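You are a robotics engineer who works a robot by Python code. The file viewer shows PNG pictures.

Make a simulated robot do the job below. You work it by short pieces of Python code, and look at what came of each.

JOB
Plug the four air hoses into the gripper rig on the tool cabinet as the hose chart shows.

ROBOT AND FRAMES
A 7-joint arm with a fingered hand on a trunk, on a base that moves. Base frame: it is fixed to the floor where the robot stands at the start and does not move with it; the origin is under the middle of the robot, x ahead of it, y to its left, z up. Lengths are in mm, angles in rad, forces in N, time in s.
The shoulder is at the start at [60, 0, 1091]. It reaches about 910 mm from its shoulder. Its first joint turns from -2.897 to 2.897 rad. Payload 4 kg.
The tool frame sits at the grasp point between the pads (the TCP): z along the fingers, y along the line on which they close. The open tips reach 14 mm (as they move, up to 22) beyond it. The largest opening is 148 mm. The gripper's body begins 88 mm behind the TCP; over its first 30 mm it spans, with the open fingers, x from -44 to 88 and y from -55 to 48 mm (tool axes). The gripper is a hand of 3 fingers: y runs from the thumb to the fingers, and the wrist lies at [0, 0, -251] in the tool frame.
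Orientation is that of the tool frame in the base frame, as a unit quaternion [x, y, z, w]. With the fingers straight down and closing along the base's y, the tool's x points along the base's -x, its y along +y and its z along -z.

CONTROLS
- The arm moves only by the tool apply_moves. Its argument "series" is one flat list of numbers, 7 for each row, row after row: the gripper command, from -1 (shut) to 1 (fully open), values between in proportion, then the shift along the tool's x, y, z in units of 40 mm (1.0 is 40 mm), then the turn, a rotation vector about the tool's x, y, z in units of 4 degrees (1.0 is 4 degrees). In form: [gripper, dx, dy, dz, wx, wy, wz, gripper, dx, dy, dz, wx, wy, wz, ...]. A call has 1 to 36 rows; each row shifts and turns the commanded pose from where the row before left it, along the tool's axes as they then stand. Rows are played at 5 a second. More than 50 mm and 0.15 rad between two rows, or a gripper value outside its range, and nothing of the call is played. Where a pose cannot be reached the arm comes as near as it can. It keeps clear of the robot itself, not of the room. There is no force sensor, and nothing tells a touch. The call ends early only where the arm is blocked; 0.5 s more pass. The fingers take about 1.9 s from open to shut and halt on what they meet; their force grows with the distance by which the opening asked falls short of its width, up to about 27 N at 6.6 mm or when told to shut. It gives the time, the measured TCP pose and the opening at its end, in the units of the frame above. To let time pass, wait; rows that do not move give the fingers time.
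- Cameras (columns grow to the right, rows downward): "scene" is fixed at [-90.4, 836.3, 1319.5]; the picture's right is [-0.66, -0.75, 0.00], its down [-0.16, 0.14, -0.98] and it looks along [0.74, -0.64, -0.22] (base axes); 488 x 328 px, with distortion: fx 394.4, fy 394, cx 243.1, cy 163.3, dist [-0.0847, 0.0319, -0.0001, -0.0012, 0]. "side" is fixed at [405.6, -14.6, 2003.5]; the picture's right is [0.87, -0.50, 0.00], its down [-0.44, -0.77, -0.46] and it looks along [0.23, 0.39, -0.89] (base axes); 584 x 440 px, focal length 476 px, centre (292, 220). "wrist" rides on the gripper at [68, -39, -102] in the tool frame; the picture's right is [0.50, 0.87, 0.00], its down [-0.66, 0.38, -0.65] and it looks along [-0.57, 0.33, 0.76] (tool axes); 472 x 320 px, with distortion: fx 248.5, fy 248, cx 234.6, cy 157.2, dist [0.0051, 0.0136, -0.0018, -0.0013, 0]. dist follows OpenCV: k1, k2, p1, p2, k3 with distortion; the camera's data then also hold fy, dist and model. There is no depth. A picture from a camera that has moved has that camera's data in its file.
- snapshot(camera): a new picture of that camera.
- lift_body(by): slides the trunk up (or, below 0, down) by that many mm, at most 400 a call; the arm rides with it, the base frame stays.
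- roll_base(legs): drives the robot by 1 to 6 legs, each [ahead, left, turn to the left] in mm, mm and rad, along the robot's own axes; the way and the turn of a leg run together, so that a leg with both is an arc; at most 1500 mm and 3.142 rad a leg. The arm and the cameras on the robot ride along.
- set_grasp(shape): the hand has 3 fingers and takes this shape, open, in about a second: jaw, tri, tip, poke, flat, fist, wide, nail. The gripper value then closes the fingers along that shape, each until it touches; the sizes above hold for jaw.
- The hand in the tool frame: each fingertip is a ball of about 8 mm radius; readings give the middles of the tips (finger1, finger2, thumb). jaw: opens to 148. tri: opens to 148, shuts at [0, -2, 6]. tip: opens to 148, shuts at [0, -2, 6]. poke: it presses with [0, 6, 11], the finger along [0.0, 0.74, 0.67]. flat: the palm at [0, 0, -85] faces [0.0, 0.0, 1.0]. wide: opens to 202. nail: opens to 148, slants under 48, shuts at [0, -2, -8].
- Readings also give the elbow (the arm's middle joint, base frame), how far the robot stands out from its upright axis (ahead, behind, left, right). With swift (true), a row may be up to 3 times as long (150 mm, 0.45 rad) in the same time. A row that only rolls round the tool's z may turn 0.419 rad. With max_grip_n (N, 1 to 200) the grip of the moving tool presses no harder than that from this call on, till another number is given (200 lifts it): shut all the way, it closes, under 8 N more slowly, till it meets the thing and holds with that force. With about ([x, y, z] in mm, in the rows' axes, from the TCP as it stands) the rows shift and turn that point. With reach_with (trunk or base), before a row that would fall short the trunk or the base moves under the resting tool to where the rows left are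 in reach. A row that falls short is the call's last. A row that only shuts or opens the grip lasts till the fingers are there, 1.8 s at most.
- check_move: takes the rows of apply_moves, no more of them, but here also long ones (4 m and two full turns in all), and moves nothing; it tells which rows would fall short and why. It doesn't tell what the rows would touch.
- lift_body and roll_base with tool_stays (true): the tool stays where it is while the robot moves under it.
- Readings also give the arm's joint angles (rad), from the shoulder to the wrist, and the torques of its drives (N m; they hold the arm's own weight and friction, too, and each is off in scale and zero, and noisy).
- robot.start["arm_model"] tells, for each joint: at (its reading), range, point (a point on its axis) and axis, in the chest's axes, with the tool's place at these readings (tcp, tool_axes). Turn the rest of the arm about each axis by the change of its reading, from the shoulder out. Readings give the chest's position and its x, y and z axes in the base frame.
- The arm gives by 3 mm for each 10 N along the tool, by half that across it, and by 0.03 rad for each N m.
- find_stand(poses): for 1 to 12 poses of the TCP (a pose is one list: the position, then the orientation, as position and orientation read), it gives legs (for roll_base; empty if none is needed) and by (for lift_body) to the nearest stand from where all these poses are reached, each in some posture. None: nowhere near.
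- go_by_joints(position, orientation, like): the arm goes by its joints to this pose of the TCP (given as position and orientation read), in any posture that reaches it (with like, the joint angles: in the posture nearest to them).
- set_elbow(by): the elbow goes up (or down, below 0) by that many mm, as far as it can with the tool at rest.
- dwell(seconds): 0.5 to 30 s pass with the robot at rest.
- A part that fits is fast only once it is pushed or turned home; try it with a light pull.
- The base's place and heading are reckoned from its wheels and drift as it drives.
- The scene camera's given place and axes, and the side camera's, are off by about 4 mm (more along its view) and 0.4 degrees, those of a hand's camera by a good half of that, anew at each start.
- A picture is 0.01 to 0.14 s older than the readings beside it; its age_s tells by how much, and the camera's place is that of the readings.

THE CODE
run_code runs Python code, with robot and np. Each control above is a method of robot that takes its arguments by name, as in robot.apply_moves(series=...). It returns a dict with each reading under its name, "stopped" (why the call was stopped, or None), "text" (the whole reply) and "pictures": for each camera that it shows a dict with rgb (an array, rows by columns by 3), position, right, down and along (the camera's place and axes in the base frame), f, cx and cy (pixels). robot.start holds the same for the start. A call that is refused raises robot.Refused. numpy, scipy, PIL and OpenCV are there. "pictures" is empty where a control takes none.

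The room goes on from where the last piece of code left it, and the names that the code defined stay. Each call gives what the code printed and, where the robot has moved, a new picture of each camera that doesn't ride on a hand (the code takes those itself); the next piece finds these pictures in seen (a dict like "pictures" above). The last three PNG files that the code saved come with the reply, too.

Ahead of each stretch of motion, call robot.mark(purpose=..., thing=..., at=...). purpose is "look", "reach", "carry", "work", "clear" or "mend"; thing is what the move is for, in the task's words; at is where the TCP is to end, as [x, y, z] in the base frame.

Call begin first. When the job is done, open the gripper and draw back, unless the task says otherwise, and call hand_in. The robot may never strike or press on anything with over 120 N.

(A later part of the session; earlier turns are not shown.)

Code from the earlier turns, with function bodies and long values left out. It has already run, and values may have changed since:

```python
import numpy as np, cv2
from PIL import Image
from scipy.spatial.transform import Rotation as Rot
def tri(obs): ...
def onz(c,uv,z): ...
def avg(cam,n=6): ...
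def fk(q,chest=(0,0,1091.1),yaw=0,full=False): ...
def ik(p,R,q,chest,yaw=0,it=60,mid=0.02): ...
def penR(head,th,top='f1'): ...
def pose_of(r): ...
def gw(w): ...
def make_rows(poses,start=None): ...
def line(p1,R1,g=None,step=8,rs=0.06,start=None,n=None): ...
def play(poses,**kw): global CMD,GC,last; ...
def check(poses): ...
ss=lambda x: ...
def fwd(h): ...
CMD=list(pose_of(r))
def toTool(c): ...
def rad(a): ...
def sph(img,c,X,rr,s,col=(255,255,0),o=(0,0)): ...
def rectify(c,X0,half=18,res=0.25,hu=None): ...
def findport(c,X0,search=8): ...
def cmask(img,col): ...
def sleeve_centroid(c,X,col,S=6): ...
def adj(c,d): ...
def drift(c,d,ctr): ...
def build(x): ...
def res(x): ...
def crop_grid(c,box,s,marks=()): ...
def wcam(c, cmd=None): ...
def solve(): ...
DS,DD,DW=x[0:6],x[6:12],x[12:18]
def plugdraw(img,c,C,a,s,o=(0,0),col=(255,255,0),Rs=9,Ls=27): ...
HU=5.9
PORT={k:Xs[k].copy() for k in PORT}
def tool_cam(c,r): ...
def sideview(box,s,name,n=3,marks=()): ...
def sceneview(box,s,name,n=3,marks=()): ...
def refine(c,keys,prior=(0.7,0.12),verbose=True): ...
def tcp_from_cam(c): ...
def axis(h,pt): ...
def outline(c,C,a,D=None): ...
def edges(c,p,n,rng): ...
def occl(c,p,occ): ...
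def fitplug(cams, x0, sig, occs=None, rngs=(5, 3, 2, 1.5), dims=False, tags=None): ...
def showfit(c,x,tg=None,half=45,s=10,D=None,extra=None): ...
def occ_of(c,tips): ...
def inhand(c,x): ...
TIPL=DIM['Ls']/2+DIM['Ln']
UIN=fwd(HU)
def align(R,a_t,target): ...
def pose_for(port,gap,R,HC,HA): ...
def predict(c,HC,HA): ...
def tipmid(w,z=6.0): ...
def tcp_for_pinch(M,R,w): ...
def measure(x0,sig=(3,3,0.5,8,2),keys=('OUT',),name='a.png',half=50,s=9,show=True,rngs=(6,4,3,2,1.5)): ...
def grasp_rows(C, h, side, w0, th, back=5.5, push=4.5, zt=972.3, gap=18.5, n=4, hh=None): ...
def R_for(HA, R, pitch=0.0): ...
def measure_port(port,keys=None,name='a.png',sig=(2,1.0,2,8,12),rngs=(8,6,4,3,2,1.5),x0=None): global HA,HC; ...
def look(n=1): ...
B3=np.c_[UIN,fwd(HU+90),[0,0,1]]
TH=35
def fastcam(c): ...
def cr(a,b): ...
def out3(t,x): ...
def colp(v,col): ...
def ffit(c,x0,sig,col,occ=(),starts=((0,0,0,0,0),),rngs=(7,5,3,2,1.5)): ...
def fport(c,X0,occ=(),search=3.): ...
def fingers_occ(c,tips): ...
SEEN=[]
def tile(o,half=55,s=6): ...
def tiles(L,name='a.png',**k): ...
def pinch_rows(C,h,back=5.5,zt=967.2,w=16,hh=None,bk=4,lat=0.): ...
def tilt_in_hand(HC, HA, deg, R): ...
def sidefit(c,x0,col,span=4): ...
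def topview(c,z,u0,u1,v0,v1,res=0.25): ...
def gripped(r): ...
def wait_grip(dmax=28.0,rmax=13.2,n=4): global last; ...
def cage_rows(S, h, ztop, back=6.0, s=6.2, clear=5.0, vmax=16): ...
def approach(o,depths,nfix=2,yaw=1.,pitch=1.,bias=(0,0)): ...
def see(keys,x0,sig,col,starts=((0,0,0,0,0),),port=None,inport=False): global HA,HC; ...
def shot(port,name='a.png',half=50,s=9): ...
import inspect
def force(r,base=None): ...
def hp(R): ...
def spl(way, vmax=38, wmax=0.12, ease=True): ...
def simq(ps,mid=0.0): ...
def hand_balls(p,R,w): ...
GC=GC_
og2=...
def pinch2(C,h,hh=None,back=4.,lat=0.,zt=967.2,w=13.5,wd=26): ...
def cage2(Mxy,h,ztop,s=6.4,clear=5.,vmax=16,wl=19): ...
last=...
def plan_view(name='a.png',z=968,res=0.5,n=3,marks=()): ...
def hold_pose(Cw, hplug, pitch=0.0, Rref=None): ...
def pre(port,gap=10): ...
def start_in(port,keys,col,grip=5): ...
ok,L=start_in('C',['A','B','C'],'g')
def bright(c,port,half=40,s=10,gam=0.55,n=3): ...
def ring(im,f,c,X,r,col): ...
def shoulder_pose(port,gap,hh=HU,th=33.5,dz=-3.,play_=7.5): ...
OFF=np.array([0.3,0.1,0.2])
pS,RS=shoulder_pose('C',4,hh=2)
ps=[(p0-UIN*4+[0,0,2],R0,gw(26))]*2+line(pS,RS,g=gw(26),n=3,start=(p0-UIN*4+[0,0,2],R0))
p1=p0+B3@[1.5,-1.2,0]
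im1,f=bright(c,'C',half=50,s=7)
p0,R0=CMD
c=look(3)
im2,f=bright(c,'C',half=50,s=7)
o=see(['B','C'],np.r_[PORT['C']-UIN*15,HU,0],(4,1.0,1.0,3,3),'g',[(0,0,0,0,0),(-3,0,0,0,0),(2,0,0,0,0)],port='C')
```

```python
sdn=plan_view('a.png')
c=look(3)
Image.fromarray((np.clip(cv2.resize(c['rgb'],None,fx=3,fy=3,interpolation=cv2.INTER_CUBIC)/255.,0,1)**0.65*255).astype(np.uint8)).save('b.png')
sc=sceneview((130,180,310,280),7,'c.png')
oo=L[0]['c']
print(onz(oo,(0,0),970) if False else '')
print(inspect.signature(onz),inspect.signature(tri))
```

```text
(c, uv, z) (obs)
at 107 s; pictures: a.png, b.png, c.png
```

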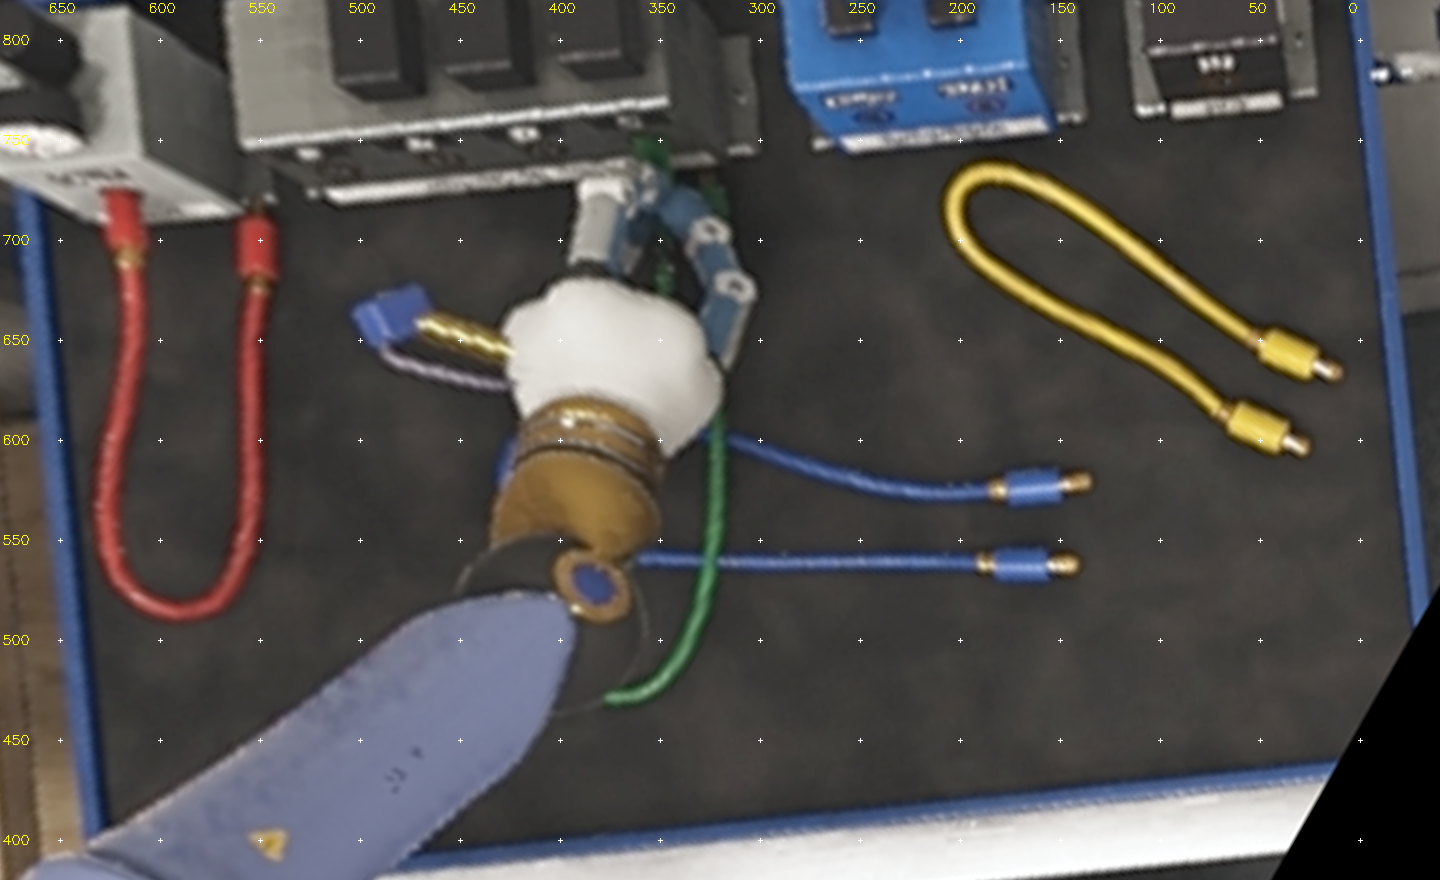

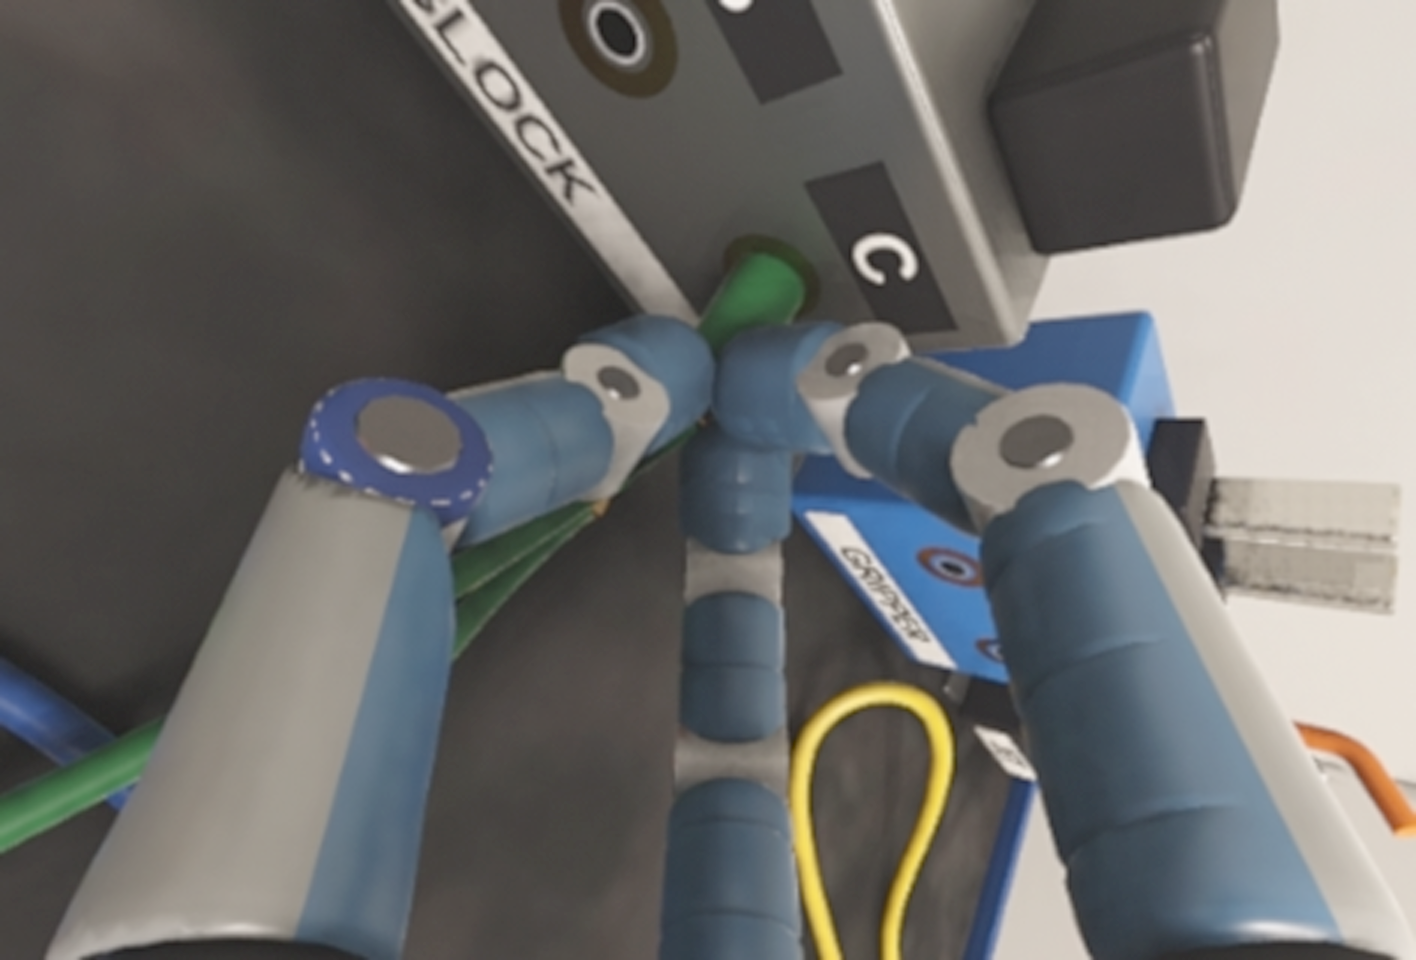

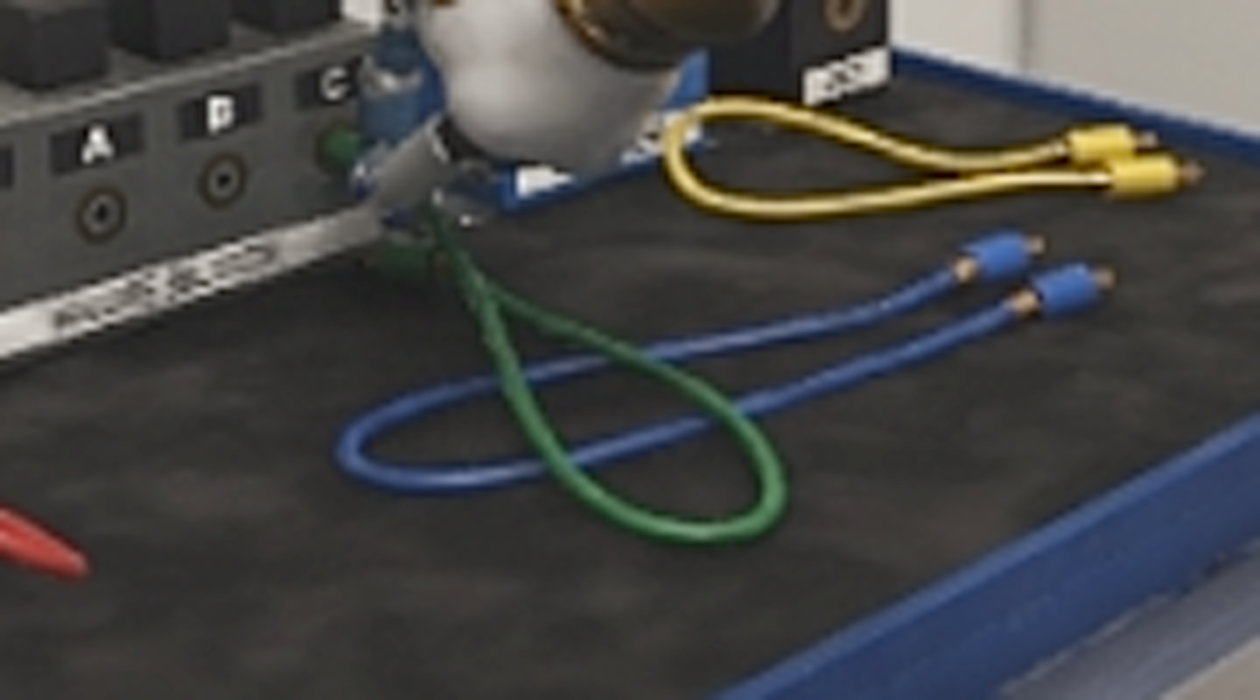

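```python
sdn=adj(avg('side',4),DD);SB=np.array([0.5,1,0,0,0])
xb1=sidefit(sdn,np.r_[577,163,970.4,-86,0],'b',span=3);xb2=sidefit(sdn,np.r_[537,169,970.4,-90,0],'b',span=3)
print(xb1[1],xb1[3],xb2[1],xb2[3]);xb1=xb1[1]-SB;xb2=xb2[1]-SB
def hover(x,hh,up=16,back=6,w=34,lat=0):
    R=penR(hh,TH);M=x[:3]-back*fwd(x[3])+lat*fwd(x[3]+90);M[2]=971+up;return tcp_for_pinch(M,R,w)+OFF,R,gw(w)
def show(ps,k=2):
    Q=simq(ps);A=np.c_[[p[0] for p in ps],[hp(p[1]) for p in ps],Q];print(len(ps),'rows');print(np.vstack([A[:-1:k],A[-1:]]))
hv=hover(xb1,xb1[3]-11)
p0,R0=CMD;p1=p0-UIN*25+[0,0,30];R1=penR(-2,28)
sv=(CMD,GC);CMD=[p1,R1];GC=gw(34)
ps=spl([(np.array([625,250,1065.]),penR(-45,28),gw(34)),(hv[0]+[3,8,40],penR(xb1[3]-5,33),gw(34)),hv])
CMD,GC=sv
show([(p1,R1,GC)]+ps);check(line(p1,R1,n=3)+ps)
```

```text
[576.81 162.57 970.4  -84.91  -0.01] (np.float64(0.9473684210526315), np.float64(0.9037301644048835)) [537.72 168.82 970.4  -90.27  -0.03] (np.float64(0.9473684210526315), np.float64(0.8837403524607078))
18 rows
[[ 674.    331.84 1047.52   -2.     28.     -1.      0.64   -0.93    2.22   -0.12   -0.54    1.69    0.  ]
 [ 664.81  316.45 1053.62   -9.75   28.     -1.12    0.68   -1.03    2.23    0.05   -0.44    1.67    0.  ]
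 [ 649.84  291.42 1060.68  -22.66   28.     -1.28    0.8    -1.2     2.2     0.29   -0.24    1.69    0.  ]
 [ 635.32  267.18 1064.27  -35.57   28.     -1.37    0.99   -1.34    2.15    0.45    0.01    1.76    0.  ]
 [ 621.22  243.76 1064.81  -48.49   28.06   -1.37    1.19   -1.45    2.06    0.53    0.29    1.88    0.  ]
 [ 607.3   221.11 1061.73  -61.37   28.94   -1.32    1.32   -1.51    1.96    0.55    0.56    2.01    0.  ]
 [ 593.7   199.05 1055.84  -74.2    30.41   -1.22    1.39   -1.55    1.84    0.53    0.79    2.14    0.  ]
 [ 581.1   177.88 1045.62  -86.96   32.38   -1.11    1.43   -1.56    1.72    0.53    1.      2.25    0.  ]
 [ 575.97  165.75 1009.79  -95.64   34.69   -1.01    1.48   -1.51    1.63    0.56    1.11    2.36    0.  ]
 [ 575.84  165.4  1000.88  -95.91   35.     -1.      1.49   -1.5     1.63    0.57    1.11    2.37    0.  ]]
every row is in reach
fingertips at the last pose, as now bent (base frame): [[574.0, 158.0, 1005.0], [565.0, 164.0, 997.0], [583.0, 163.0, 994.0]]
at 107 s; pictures: scene, side
```

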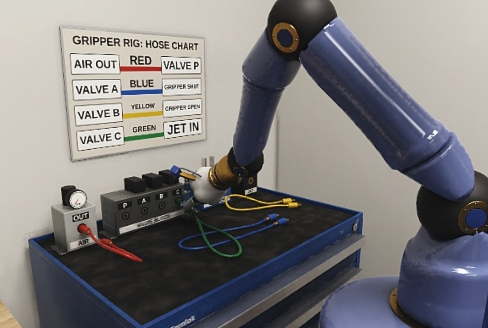

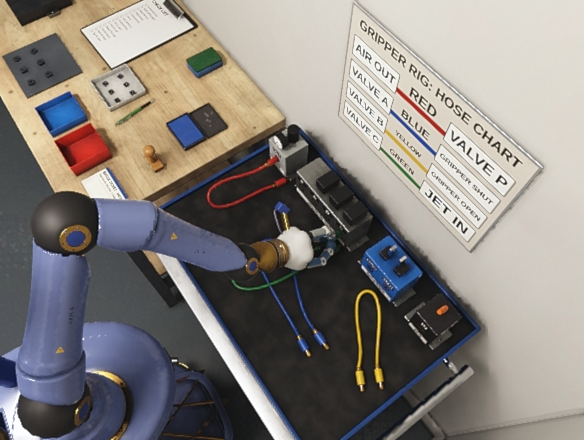

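```python
def upq(p,R,q=None):
    q=np.array(last['joint angles'] if q is None else q,float);ch=last['chest position']
    for i in range(60):
        q[2]*=0.85;q,_,_=ik(p,R,q,ch,it=4,mid=0)
    return q
def simq(ps,mid=0.0,q=None):
    q=np.array(last['joint angles'] if q is None else q);ch=last['chest position'];Q=[]
    for p,R,g in ps:
        q,e1,e2=ik(p,R,q,ch,it=6,mid=mid);Q.append(np.r_[q,e1,fk(q,ch,0,True)[2][3]])
    return np.array(Q)
def show(ps,k=2,q=None):
    Q=simq(ps,q=q);A=np.c_[[p[0] for p in ps],[hp(p[1]) for p in ps],Q];print(len(ps),'rows');print(np.vstack([A[:-1:k],A[-1:]]))
qu=upq(p1,R1);print(qu,fk(qu,last['chest position'],0,True)[2][3],last['elbow'])
show(ps,q=qu)
# straight joint path, for comparison
qa=simq([(p1,R1,0)])[0][:7];pe=hv[0]+[3,8,55];qb=upq(pe,hv[1],simq(ps,q=qu)[-1][:7])
for s in np.linspace(0,1,9):
    p,R=fk(qa+(qb-qa)*s,last['chest position']);print(p,np.round(hp(R)),hand_balls(p,R,34)[:,2].min())
print(qb)
```

```text
[-0.24  0.43 -0.03  2.22  0.38 -0.61  0.86] [ 270.26  302.86 1432.15] [278.8, 413.9, 1390.0]
17 rows
[[ 670.92  326.68 1049.72   -4.58   28.     -0.27    0.42   -0.05    2.22    0.47   -0.61    0.82    0.    266.71  307.13 1433.57]
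 [ 657.27  303.84 1057.62  -16.2    28.     -0.4     0.4    -0.13    2.22    0.85   -0.65    0.65    0.    255.4   323.85 1436.72]
 [ 642.52  279.21 1062.88  -29.12   28.     -0.49    0.41   -0.17    2.18    1.22   -0.73    0.48    0.    252.56  337.23 1435.14]
 [ 628.22  255.37 1064.93  -42.03   28.     -0.53    0.45   -0.18    2.11    1.52   -0.84    0.37    0.    259.04  346.82 1429.14]
 [ 614.24  232.35 1063.65  -54.93   28.4    -0.52    0.5    -0.18    2.01    1.76   -0.97    0.3     0.    272.23  353.31 1419.55]
 [ 600.44  210.   1059.14  -67.79   29.61   -0.49    0.56   -0.18    1.9     1.96   -1.08    0.25    0.    289.43  355.24 1407.63]
 [ 587.17  188.29 1051.61  -80.59   31.32   -0.44    0.62   -0.18    1.78    2.13   -1.18    0.22    0.    309.39  352.36 1393.48]
 [ 577.12  168.89 1029.    -93.24   33.85   -0.37    0.72   -0.19    1.65    2.28   -1.26    0.22    0.    336.22  345.52 1371.38]
 [ 575.84  165.4  1000.88  -95.91   35.     -0.34    0.78   -0.19    1.63    2.31   -1.24    0.26    0.    350.64  345.11 1355.92]]
[ 674.    331.84 1047.52] [-2. 28.] 1033.6614127090918
[ 711.42  328.77 1083.67] [-5. 18.] 1066.5092537063215
[ 736.09  307.07 1118.41] [-11.   9.] 1093.2185991625468
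[ 744.7   270.3  1144.16] [-22.   2.] 1111.4451878895873
[ 735.77  225.93 1154.74] [-35.   0.] 1118.095895019488
[ 710.2   184.25 1147.24] [-50.   3.] 1111.3661324981429
[ 671.49  156.28 1123.29] [-65.  11.] 1094.0323974956739
[ 625.39  151.13 1089.39] [-80.  22.] 1070.0695628715434
[ 578.84  173.4  1055.88] [-96.  35.] 1042.1999999999998
[-0.23  0.68 -0.    1.59  2.24 -1.4   0.22]
at 107 s; pictures: none, as the robot has not moved
```

```python
def release(p1,R1,thing,w=34,n=3):
    p0,R0=CMD;robot.mark(purpose='clear',thing=thing,at=np.array(p1).tolist());pa=p0+UIN*2
    return play([(pa,R0,gw(w))]+line(np.array(p1,float),R1,g=gw(w),n=n,start=(pa,R0)),max_grip_n=20)
def elbow(by):
    global last
    last=robot.set_elbow(by=by);p,R=pose_of(last);print('elbow',last['elbow'],last['joint angles'],'err',p-CMD[0],np.degrees(Rot.from_matrix(R@CMD[1].T).as_rotvec()),last['stopped'],last['time_s'])
LS=[(0,0,0,0,0),(2,0,0,0,0),(-2,0,0,0,0),(0,3,0,0,0),(0,-3,0,0,0)]
release(p1,R1,'green hose plug in VALVE C')
cA=look(2)
robot.mark(purpose='reach',thing='blue hose, first plug',at=hv[0].tolist())
elbow(42)
ps=spl([(np.array([625,250,1065.]),penR(-45,28),gw(34)),(hv[0]+[3,8,40],penR(xb1[3]-5,33),gw(34)),hv])
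r=play(ps)
ob1=see([],xb1,(2,2,.3,6,1),'b',LS);ob2=see([],xb2,(2,2,.3,6,1),'b',LS)
tiles([ob1,ob2],'a.png')
Image.fromarray(np.hstack([cA['rgb'],ob1['c']['rgb']])).resize((1416,480),Image.LANCZOS).save('b.png')
```

```text
t 108.5 p [ 673.9  330.8 1047.4] err [-0.1  -1.04 -0.12] rot err deg [-0.23  0.31 -0.23] w 34.9
 tips [[22.0, 12.6, 6.1], [-20.7, 11.6, 6.2], [0.0, -24.2, 5.8]] q [-1.012, 0.646, -0.948, 2.213, -0.145, -0.532, 1.712] tq [-0.26, -11.74, -3.81, -4.33, 0.34, -0.92, 0.12]
elbow [257.4, 367.7, 1423.7] [-0.693, 0.489, -0.548, 2.213, 0.162, -0.538, 1.232] err [ 0.1  -0.64 -0.22] [-0.16  0.26 -0.06] None 109.6
t 113.4 p [ 574.9  164.5 1001.2] err [-0.94 -0.9   0.32] rot err deg [-0.39 -0.02 -0.18] w 35.4
 tips [[22.0, 12.6, 6.1], [-22.2, 12.0, 6.8], [0.0, -24.2, 5.8]] q [-0.593, 0.85, -0.55, 1.627, 2.555, -1.115, 0.093] tq [-0.77, -17.0, -3.5, -3.9, -0.67, -0.53, 0.05]
  ports [] cmd-true [ 0.31  1.35 -0.24] plug [577.92 166.38 970.14 -84.22  -2.14] q [0.8  0.72] tips [[19.3, -6.5, 49.1], [-4.8, -23.2, 16.0], [3.7, 18.4, 17.9]]
  ports [] cmd-true [ 0.31  1.35 -0.24] plug [540.2  172.03 970.21 -93.5   -2.1 ] q [0.37 0.46] tips [[23.4, 35.0, 49.2], [2.3, 14.4, 16.2], [4.0, 56.8, 17.8]]
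at 113 s; pictures: scene, side, a.png, b.png
```

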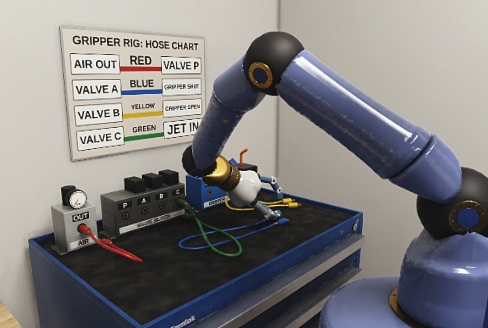

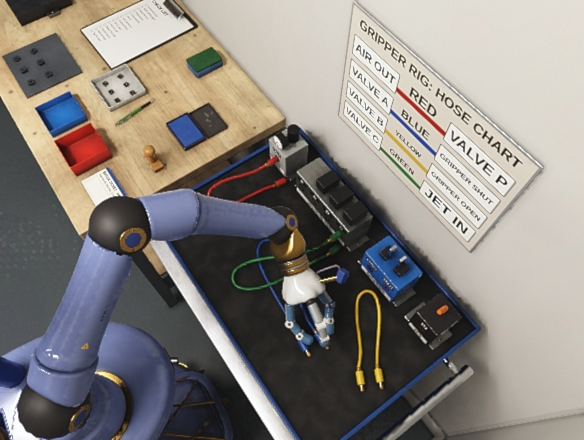

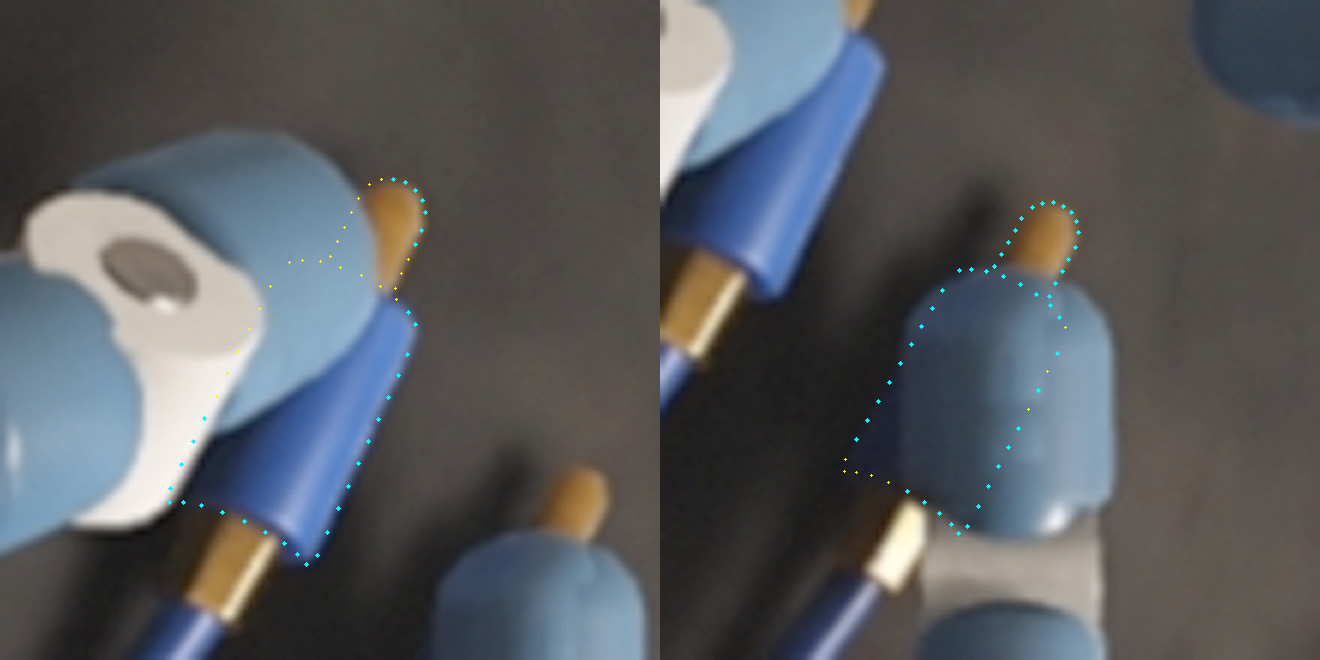

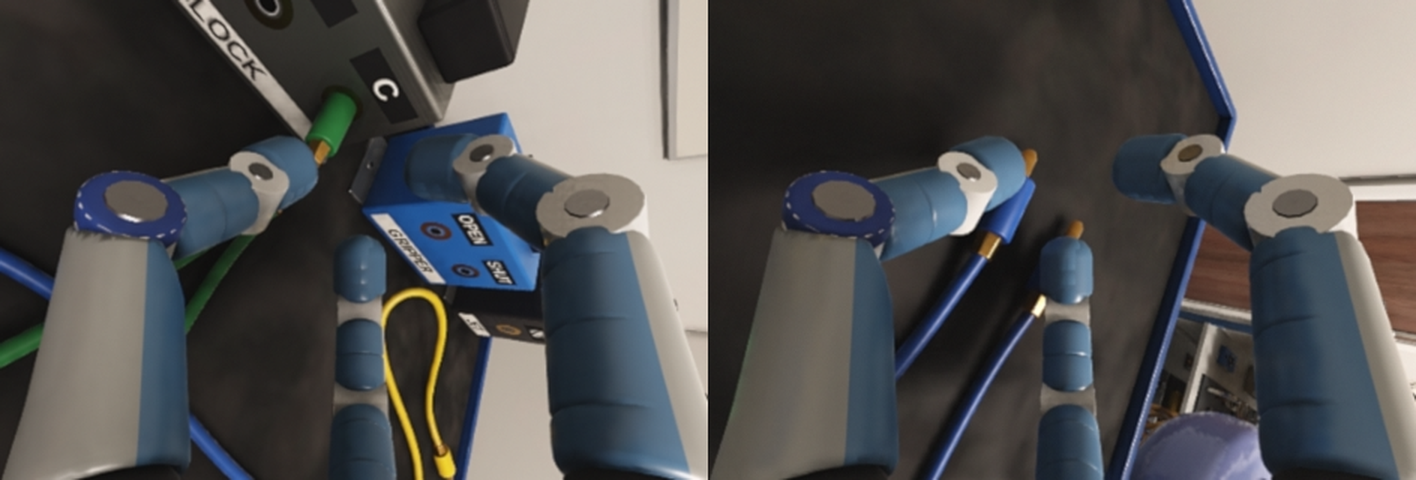

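```python
c=look(5);oc=fingers_occ(c,last['fingertips'])
for z0 in (966,970.4,974):
    v=ob1['x'][:3]-c['position'];x0=np.r_[ob1['x'][:3]+v*(z0-ob1['x'][2])/v[2],ob1['x'][3],0]
    s=ffit(c,x0,(8,8,8,6,1.5),'b',oc[0]+oc[2],rngs=(2.5,2,1.5,1.2));print(s[1],s[2],s[3])
# side picture: compare the top finger with the hand's pose
pt,Rt=tcp_from_cam(c);T=np.array(last['fingertips'])@Rt.T+pt
sdn=sideview((280,300,350,370),12,'a.png',n=4,marks=[(t,7.5) for t in T]+[(ob2['x'][:3]+axis(ob2['x'][3],0)*25,3.5),(ob1['x'][:3]+axis(ob1['x'][3],0)*25,3.5)])
scn=sceneview((245,190,305,240),14,'b.png',n=4,marks=[(t,7.5) for t in T]+[(ob2['x'][:3]+axis(ob2['x'][3],0)*25,3.5),(ob1['x'][:3]+axis(ob1['x'][3],0)*25,3.5)])
```

```text
[574.17 163.36 964.53 -81.85   0.45] [0.67 0.56 1.08 0.65 0.89] (np.float64(1.0), np.float64(0.8413698002395181))
[574.24 163.41 964.63 -81.91   0.4 ] [0.67 0.56 1.07 0.65 0.89] (np.float64(1.0), np.float64(0.8348977364888412))
[574.39 163.54 964.86 -82.     0.27] [0.67 0.56 1.08 0.65 0.89] (np.float64(1.0), np.float64(0.8411736375313642))
at 113 s; pictures: a.png, b.png
```

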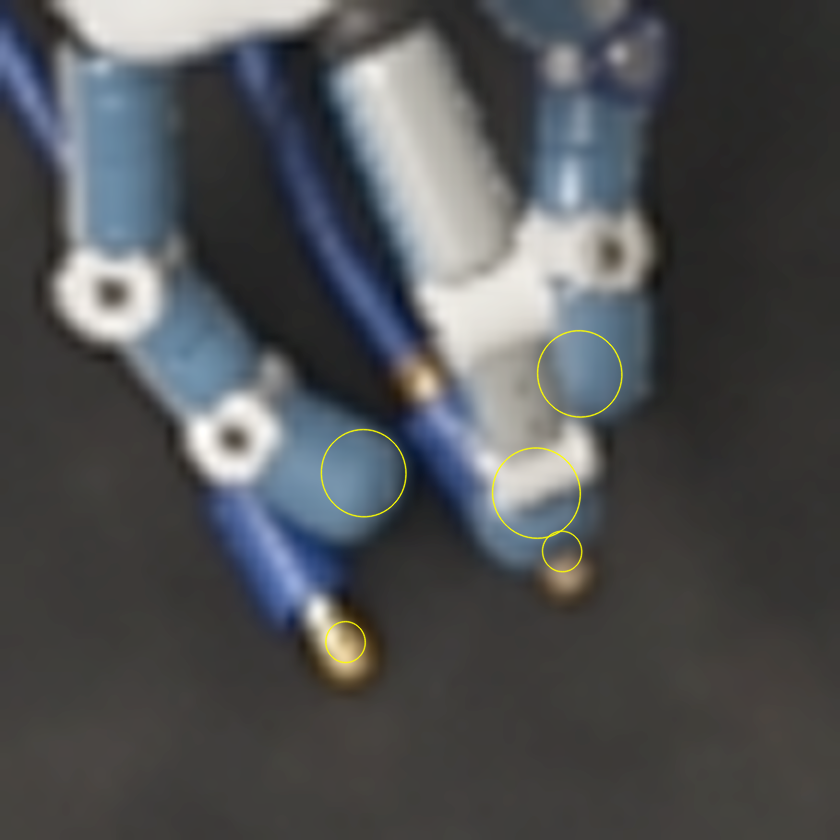

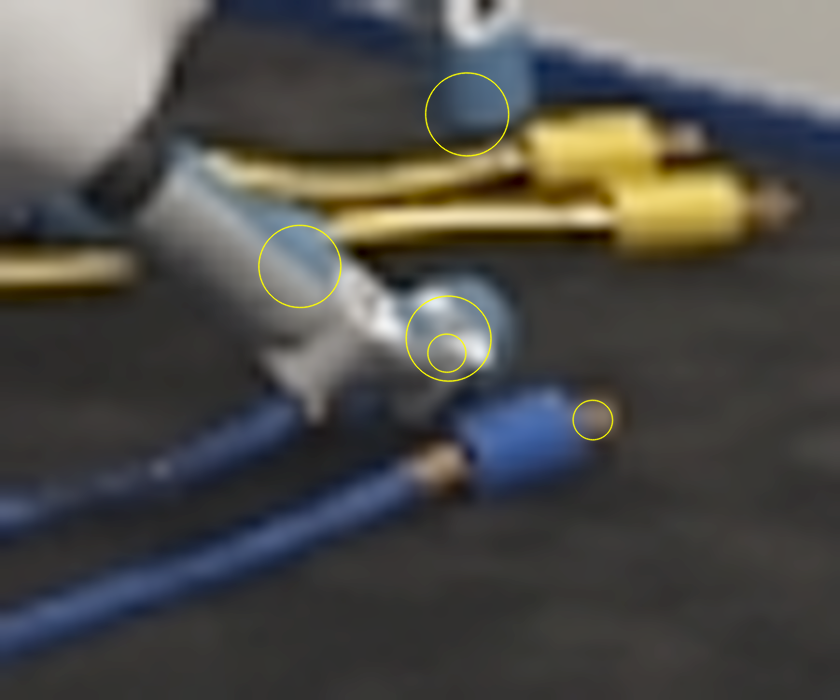

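```python
def freefit(c,x,col,tips=None):
    oc=fingers_occ(c,c['r']['fingertips']);v=x[:3]-c['position'];R_=[]
    for dz in(-4,0,4):
        x0=np.r_[x[:3]+v*dz/v[2],x[3],0];R_.append(ffit(c,x0,(8,8,8,6,1.0),col,oc[0]+oc[2],rngs=(2.5,2,1.5,1.2)))
    s=max(R_,key=lambda s:s[0]);print('  free fit',s[1],'sd',s[2],'q',np.round(s[3],2));return s[1]
print('green');freefit(og2['c'],og2['x'],'g')
for o in SEEN:
    if abs(o['x'][2]-970.4)<0.6 and o['ok'] and o['x'][1]>520: print('red',o['c']['r']['time_s'],o['used'],o['x']);freefit(o['c'],o['x'],'r')
print('blue');xb=freefit(c,ob1['x'],'b');print(CMD[0]-tcp_from_cam(c)[0])
```

```text
green
  free fit [641.05 474.98 966.23  91.69   0.18] sd [0.74 0.51 1.02 0.65 0.74] q [0.93 0.81]
Traceback (most recent call last):
  File "code78", line 8, in <module>
    if abs(o['x'][2]-970.4)<0.6 and o['ok'] and o['x'][1]>520: print('red',o['c']['r']['time_s'],o['used'],o['x']);freefit(o['c'],o['x'],'r')
                                                                                                 ~^^^^^^^^
KeyError: 'used'
at 113 s; pictures: none, as the robot has not moved
```

```python
def pick_cage(C,h,hh,lat,Mxy,hc,ztop,col,thing,keys=(),back=4.,s=7.2,clear=5.,vmax=16,ridge='its twin'):
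    global last
    ps=pinch2(C,h,hh=hh,back=back,lat=lat)
    robot.mark(purpose='reach',thing=thing,at=ps[-1][0].tolist())
    play(ps,max_grip_n=4.5)
    ok=wait_grip();cP=look(1);print('pinched',ok,gripped(last))
    if not ok or gripped(last)[0]<24.5:
        Image.fromarray(cP['rgb']).resize((944,640)).save('b.png');return None
    a,b=cage2(Mxy,hc,ztop,s=s,clear=clear,vmax=vmax)
    robot.mark(purpose='carry',thing=thing+': rest it on '+ridge+' to take a full grip',at=b[-1][0].tolist())
    play(a);cQ=look(1);play(b,max_grip_n=6);last=robot.dwell(seconds=0.5);print(last['fingertips'],last['grip_width'])
    o=see(list(keys),np.r_[np.array(Mxy)+back*fwd(hc)[:2],ztop+6.5,hc,0],(3,3,2,12,8),col,[(0,0,0,0,0),(0,0,0,10,0),(0,0,0,-10,0),(0,0,0,5,6),(0,0,0,-5,-6)])
    tiles([o],'a.png')
    Image.fromarray(np.hstack([cv2.resize(c_['rgb'][50:230,140:320],None,fx=3,fy=3,interpolation=cv2.INTER_CUBIC) for c_ in(cP,cQ,o['c'])])).save('b.png')
    return o
OFF=np.array([0.3,1.3,-0.5])
o=pick_cage(np.array([577.3,165.8,970.4]),-83.8,-95,1.3,np.array([539.3,173.5]),-95,977.8,'b','blue hose, first plug',back=4.5)
```

```text
t 115.3 p [577.8 172.5 978.6] err [-0.62  0.6   1.7 ] rot err deg [-0.32  0.22 -0.29] w 21.8
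 tips [[10.9, 5.0, 2.0], [-10.6, 9.0, 3.9], [0.5, -16.2, 3.5]] q [-0.56, 0.881, -0.473, 1.62, 2.515, -1.108, 0.152] tq [-0.37, -15.67, -2.51, -2.73, -0.03, -0.28, 0.16]
pinched True (np.float64(27.53924472457442), np.float64(11.939676901250381))
t 117.0 p [539.6 175.5 997.6] err [-0.04  0.23  2.51] rot err deg [-0.1   0.14 -0.19] w 20.5
 tips [[12.4, 6.4, 3.5], [-11.8, 7.6, 5.4], [0.4, -16.1, 5.0]] q [-0.618, 0.766, -0.483, 1.785, 2.478, -1.093, 0.211] tq [-0.1, -15.08, -2.39, -4.16, -0.53, -0.81, 0.09]
t 118.2 p [538.2 175.6 988.6] err [-1.47  0.05  1.72] rot err deg [-0.18  0.19 -0.21] w 18.5
 tips [[11.3, 6.0, 3.7], [-10.9, 9.2, 4.2], [-0.5, -14.8, 5.4]] q [-0.616, 0.784, -0.478, 1.785, 2.478, -1.082, 0.225] tq [-0.66, -15.09, -1.79, -3.46, -0.15, -0.18, 0.12]
[[11.3, 6.0, 3.7], [-10.9, 9.2, 4.2], [-0.5, -14.8, 5.4]] 18.0
  ports [] cmd-true [ 1.15  0.5  -1.51] plug [538.33 167.45 984.73 -95.18  -0.15] q [1.   0.81] tips [[2.7, -0.0, 12.1], [-6.9, -13.9, -2.7], [-7.6, 12.1, -5.9]]
at 119 s; pictures: scene, side, a.png, b.png
```

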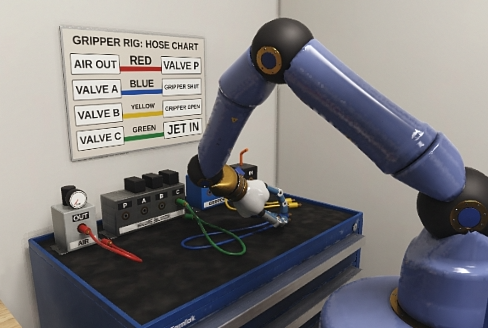

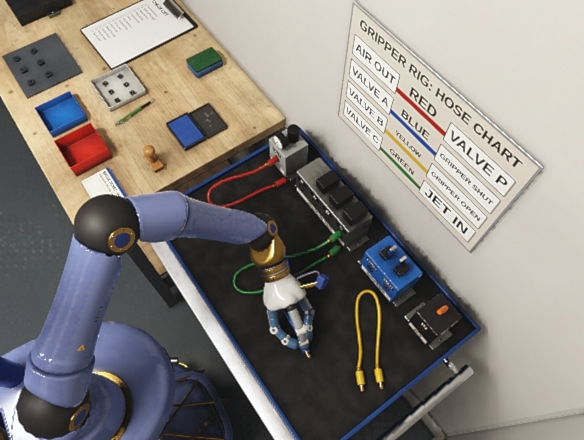

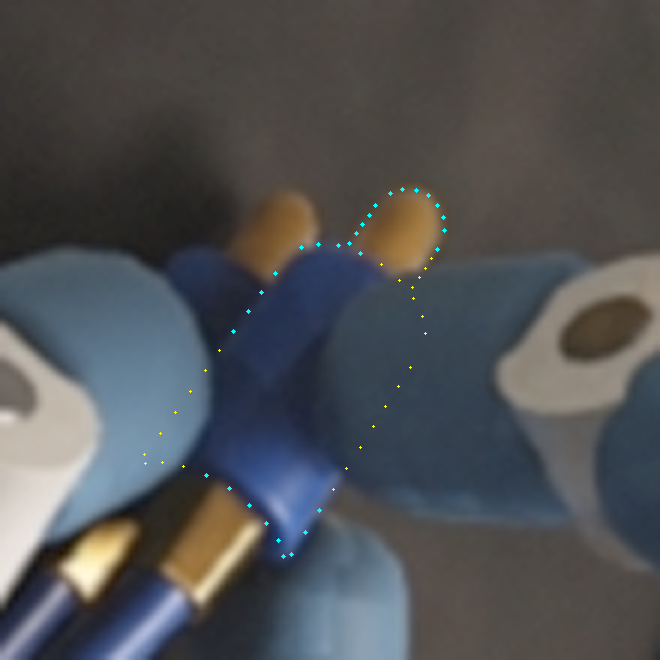

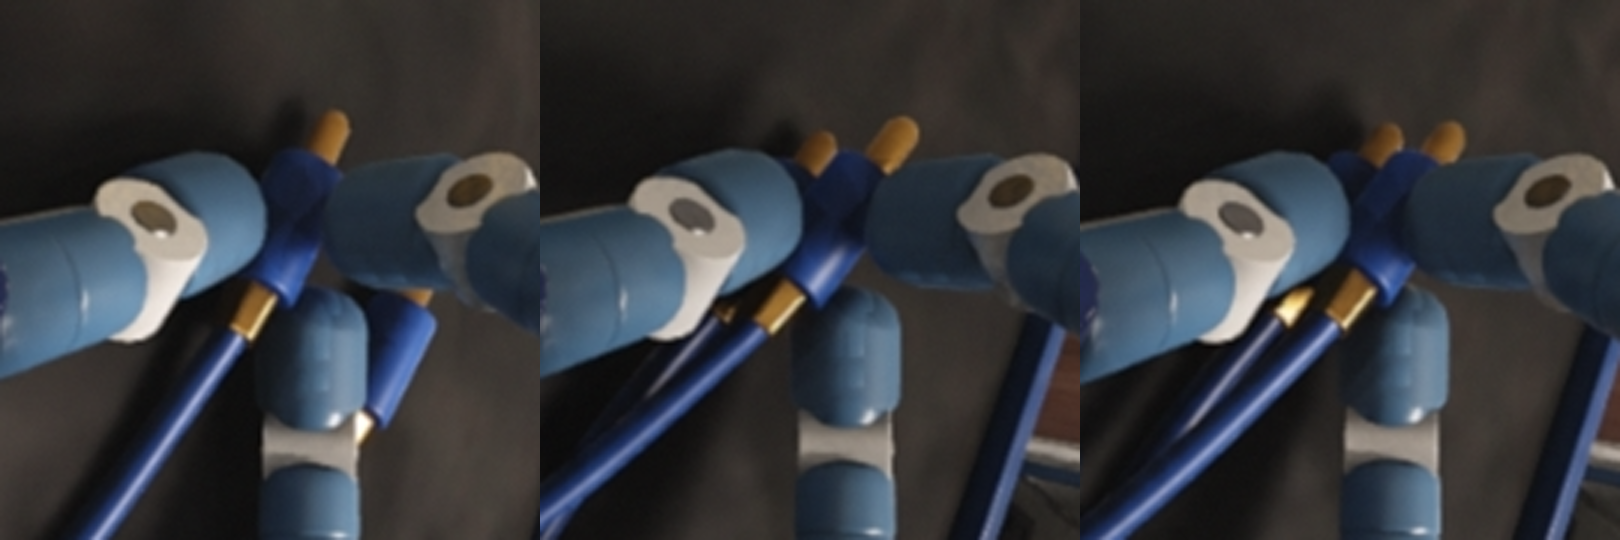

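```python
OFF=np.array([0.3,0.,0.2])
way=[hold_pose([538,155,1004],-92,0),hold_pose([520,70,1022],-68,5),hold_pose([578,125,1075],-50,14),hold_pose([655,280,1078],-14,14),hold_pose([668,420,1030],3,5),hold_pose(pre('A')+[0,0,0.5],HU+2,0)]
ps=spl(way,vmax=38,wmax=0.14);show(ps,1);check(ps)
```

```text
18 rows
[[ 539.02  169.89 1000.74  -93.8    34.8    -0.62    0.75   -0.49    1.81    2.45   -1.07    0.21    0.    317.23  395.61 1367.6 ]
 [ 533.95  143.73 1012.95  -88.02   33.82   -0.64    0.68   -0.54    1.94    2.33   -0.96    0.22    0.    302.    388.7  1384.95]
 [ 525.34  109.48 1017.09  -80.14   32.36   -0.67    0.63   -0.64    2.1     2.11   -0.78    0.3     0.    287.71  384.33 1398.2 ]
 [ 518.5    83.28 1021.29  -72.3    30.66   -0.73    0.6    -0.76    2.24    1.82   -0.63    0.46    0.    276.84  386.72 1404.66]
 [ 519.88   79.6  1032.2   -64.76   28.05   -0.81    0.59   -0.86    2.34    1.52   -0.57    0.68    0.    264.73  394.4  1408.75]
 [ 540.     97.14 1055.94  -58.64   23.84   -0.87    0.56   -0.89    2.35    1.38   -0.62    0.74    0.    251.47  398.51 1414.44]
 [ 563.66  120.49 1074.01  -52.97   20.91   -0.92    0.55   -0.89    2.34    1.3    -0.66    0.76    0.    242.58  401.02 1417.93]
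 [ 585.1   148.18 1077.75  -45.12   20.52   -0.93    0.52   -0.87    2.35    1.13   -0.66    0.84    0.    237.24  397.97 1422.09]
 [ 603.94  177.72 1078.68  -37.11   20.52   -0.91    0.5    -0.83    2.35    0.95   -0.66    0.92    0.    234.39  392.15 1426.15]
 [ 621.36  209.54 1079.31  -29.1    20.52   -0.89    0.48   -0.79    2.35    0.77   -0.67    1.      0.    233.59  385.57 1429.4 ]
 [ 636.65  244.08 1079.73  -21.21   20.52   -0.86    0.46   -0.73    2.34    0.61   -0.68    1.06    0.    234.16  379.93 1431.47]
 [ 647.01  280.54 1079.89  -14.24   20.52   -0.84    0.45   -0.69    2.33    0.49   -0.69    1.1     0.    234.13  377.46 1432.46]
 [ 651.14  317.87 1075.11   -9.17   21.35   -0.85    0.46   -0.65    2.31    0.44   -0.68    1.11    0.    233.36  381.3  1431.28]
 [ 653.42  354.21 1064.45   -5.19   23.26   -0.87    0.48   -0.61    2.28    0.42   -0.64    1.12    0.    234.42  388.88 1427.59]
 [ 655.6   389.33 1050.23   -1.46   25.92   -0.88    0.5    -0.57    2.24    0.4    -0.59    1.12    0.    237.72  397.14 1422.25]
 [ 661.36  420.82 1031.63    3.38   29.9    -0.83    0.53   -0.51    2.17    0.31   -0.51    1.16    0.    248.01  399.23 1415.97]
 [ 673.07  431.34 1020.89    6.54   32.97   -0.75    0.55   -0.45    2.11    0.2    -0.43    1.2     0.    261.47  392.67 1411.56]
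 [ 680.11  432.97 1016.14    7.8    34.52   -0.7     0.56   -0.41    2.07    0.14   -0.39    1.22    0.    269.23  387.29 1409.34]]
every row is in reach
fingertips at the last pose, as now bent (base frame): [[691.0, 434.0, 1024.0], [683.0, 420.0, 1009.0], [679.0, 446.0, 1007.0]]
at 119 s; pictures: scene, side
```

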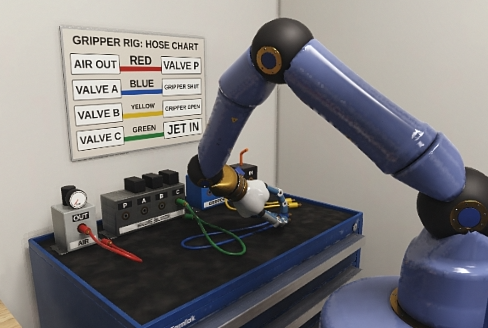

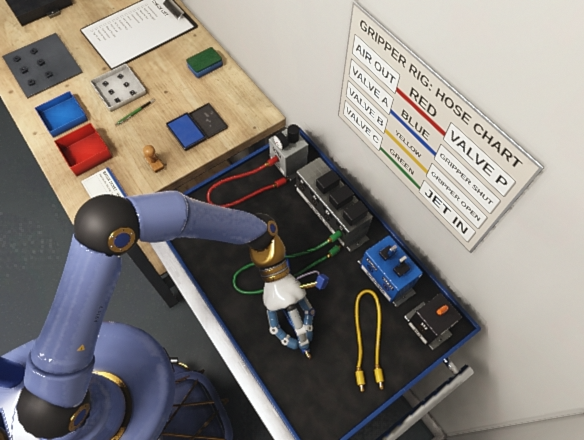

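```python
robot.mark(purpose='carry',thing='blue hose plug to VALVE A',at=(ps[-1][0]+UIN*18).tolist())
play(ps,max_grip_n=5)
ok,L=start_in('A',['P','A','B'],'b');print(ok)
tiles(L,'a.png')
c=look(2);im1,f=bright(c,'A',half=45,s=7);Image.fromarray(im1).save('b.png')
```

```text
t 122.9 p [ 679.5  432.6 1016.1] err [-0.61 -0.37 -0.04] rot err deg [-0.19 -0.13 -0.18] w 18.3
 tips [[11.1, 6.6, 5.1], [-11.1, 8.0, 5.2], [-0.2, -15.9, 5.4]] q [-0.688, 0.555, -0.379, 2.068, 0.187, -0.393, 1.161] tq [-0.14, -14.85, -1.29, -4.87, 0.0, -1.04, 0.14]
  ports [('P', 0.99), ('A', 0.93)] cmd-true [-0.04 -1.04 -0.23] plug [ 688.52  435.56 1012.52    3.54    2.5 ] q [1.   0.81] tips [[3.6, -0.4, 11.5], [-6.6, -13.4, -3.4], [-9.8, 12.6, -5.5]]
  NIPPLE (in,left,up) [-8.71 -0.26  1.97] yaw -2.4 pitch 2.5
t 124.9 p [ 697.   433.9 1012.6] err [ 0.29 -1.05 -1.57] rot err deg [-0.17  0.06 -0.07] w 18.3
 tips [[12.3, 5.8, 4.4], [-11.5, 6.9, 5.0], [-0.2, -15.9, 5.4]] q [-0.654, 0.59, -0.361, 2.009, 0.171, -0.37, 1.169] tq [-0.1, -14.75, -1.38, -5.92, -0.02, -1.37, 0.15]
  ports [('P', 0.97), ('B', 0.96)] cmd-true [0.44 0.17 0.39] plug [ 701.05  436.01 1009.22    3.47    1.9 ] q [1.   0.71] tips [[6.8, 1.0, 13.0], [-3.7, -12.6, -3.5], [-6.2, 12.7, -5.0]]
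  NIPPLE (in,left,up) [ 3.81 -1.14 -1.63] yaw -2.4 pitch 1.9
True
at 125 s; pictures: scene, side, a.png, b.png
```

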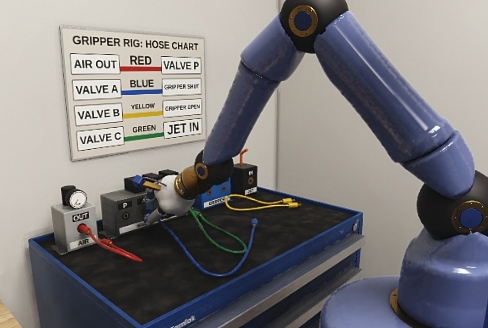

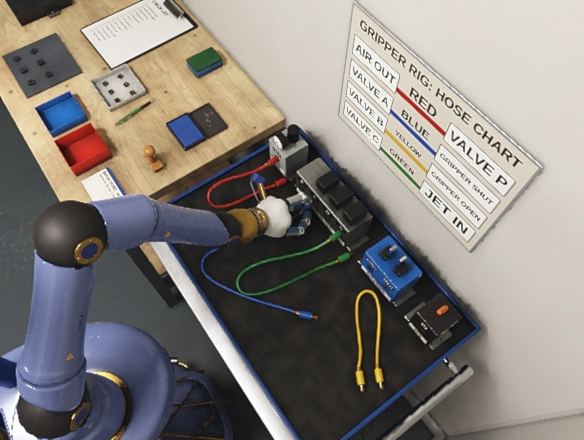

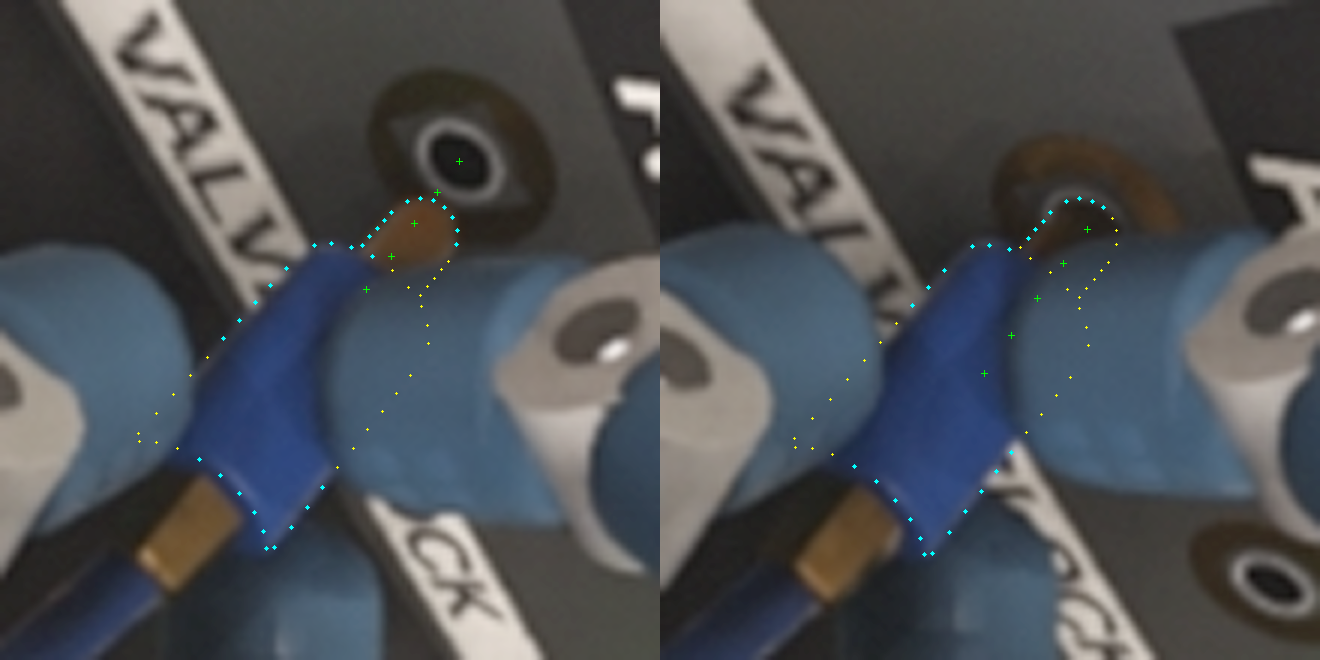

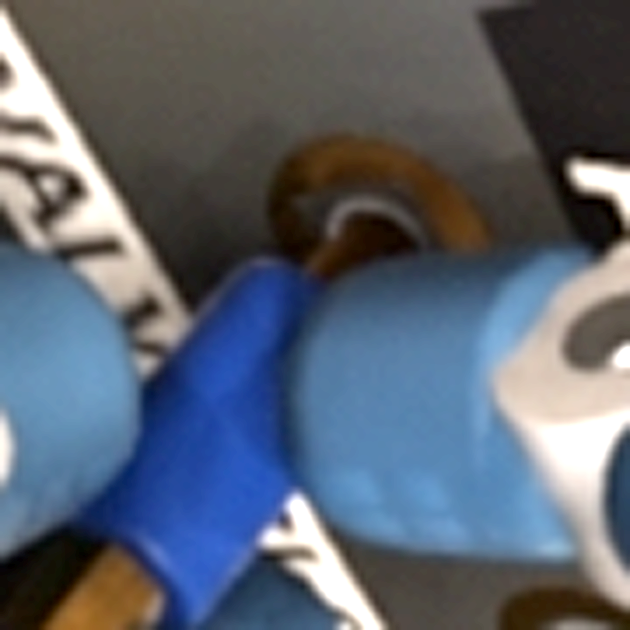

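```python
def in_fit(port,keys,col,d0):
    return see(keys,np.r_[PORT[port]-UIN*(TIPL-d0),HU,0],(4,1.2,1.2,4,4),col,[(0,0,0,0,0),(-3,0,0,0,0),(3,0,0,0,0)],port=port)
p0,R0=CMD
robot.mark(purpose='work',thing='press the blue plug home in VALVE A',at=(p0+UIN*5).tolist())
play([(p0+B3@[d,0.2*s,1.8*s],R0,-1) for d,s in((0.5,1),(3,1),(6,1))],max_grip_n=8)
o1=in_fit('A',['P','B'],'b',8)
c=look(2);im1,f=bright(c,'A',half=45,s=7);tiles([o1],'a.png');Image.fromarray(im1).save('b.png')
```

```text
t 126.0 p [ 699.4  434.8 1014.7] err [-3.25 -0.96 -1.27] rot err deg [-0.06 -0.19 -0.12] w 18.2
 tips [[10.0, 6.1, 3.8], [-10.8, 6.6, 3.8], [0.3, -14.3, 5.3]] q [-0.646, 0.593, -0.358, 1.991, 0.168, -0.358, 1.169] tq [-0.17, -13.69, -2.01, -6.38, 0.16, -1.48, 0.07]
  ports [('P', 0.96), ('B', 0.95)] cmd-true [ 1.94  0.45 -0.17] plug [ 705.27  436.05 1011.03    8.71    2.59] q [0.7  0.67] tips [[5.7, -0.5, 12.4], [-5.2, -11.2, -1.8], [-4.0, 12.5, -3.4]]
  NIPPLE (in,left,up) [7.99 1.08 0.52] yaw 2.8 pitch 2.6
at 126 s; pictures: scene, side, a.png, b.png
```

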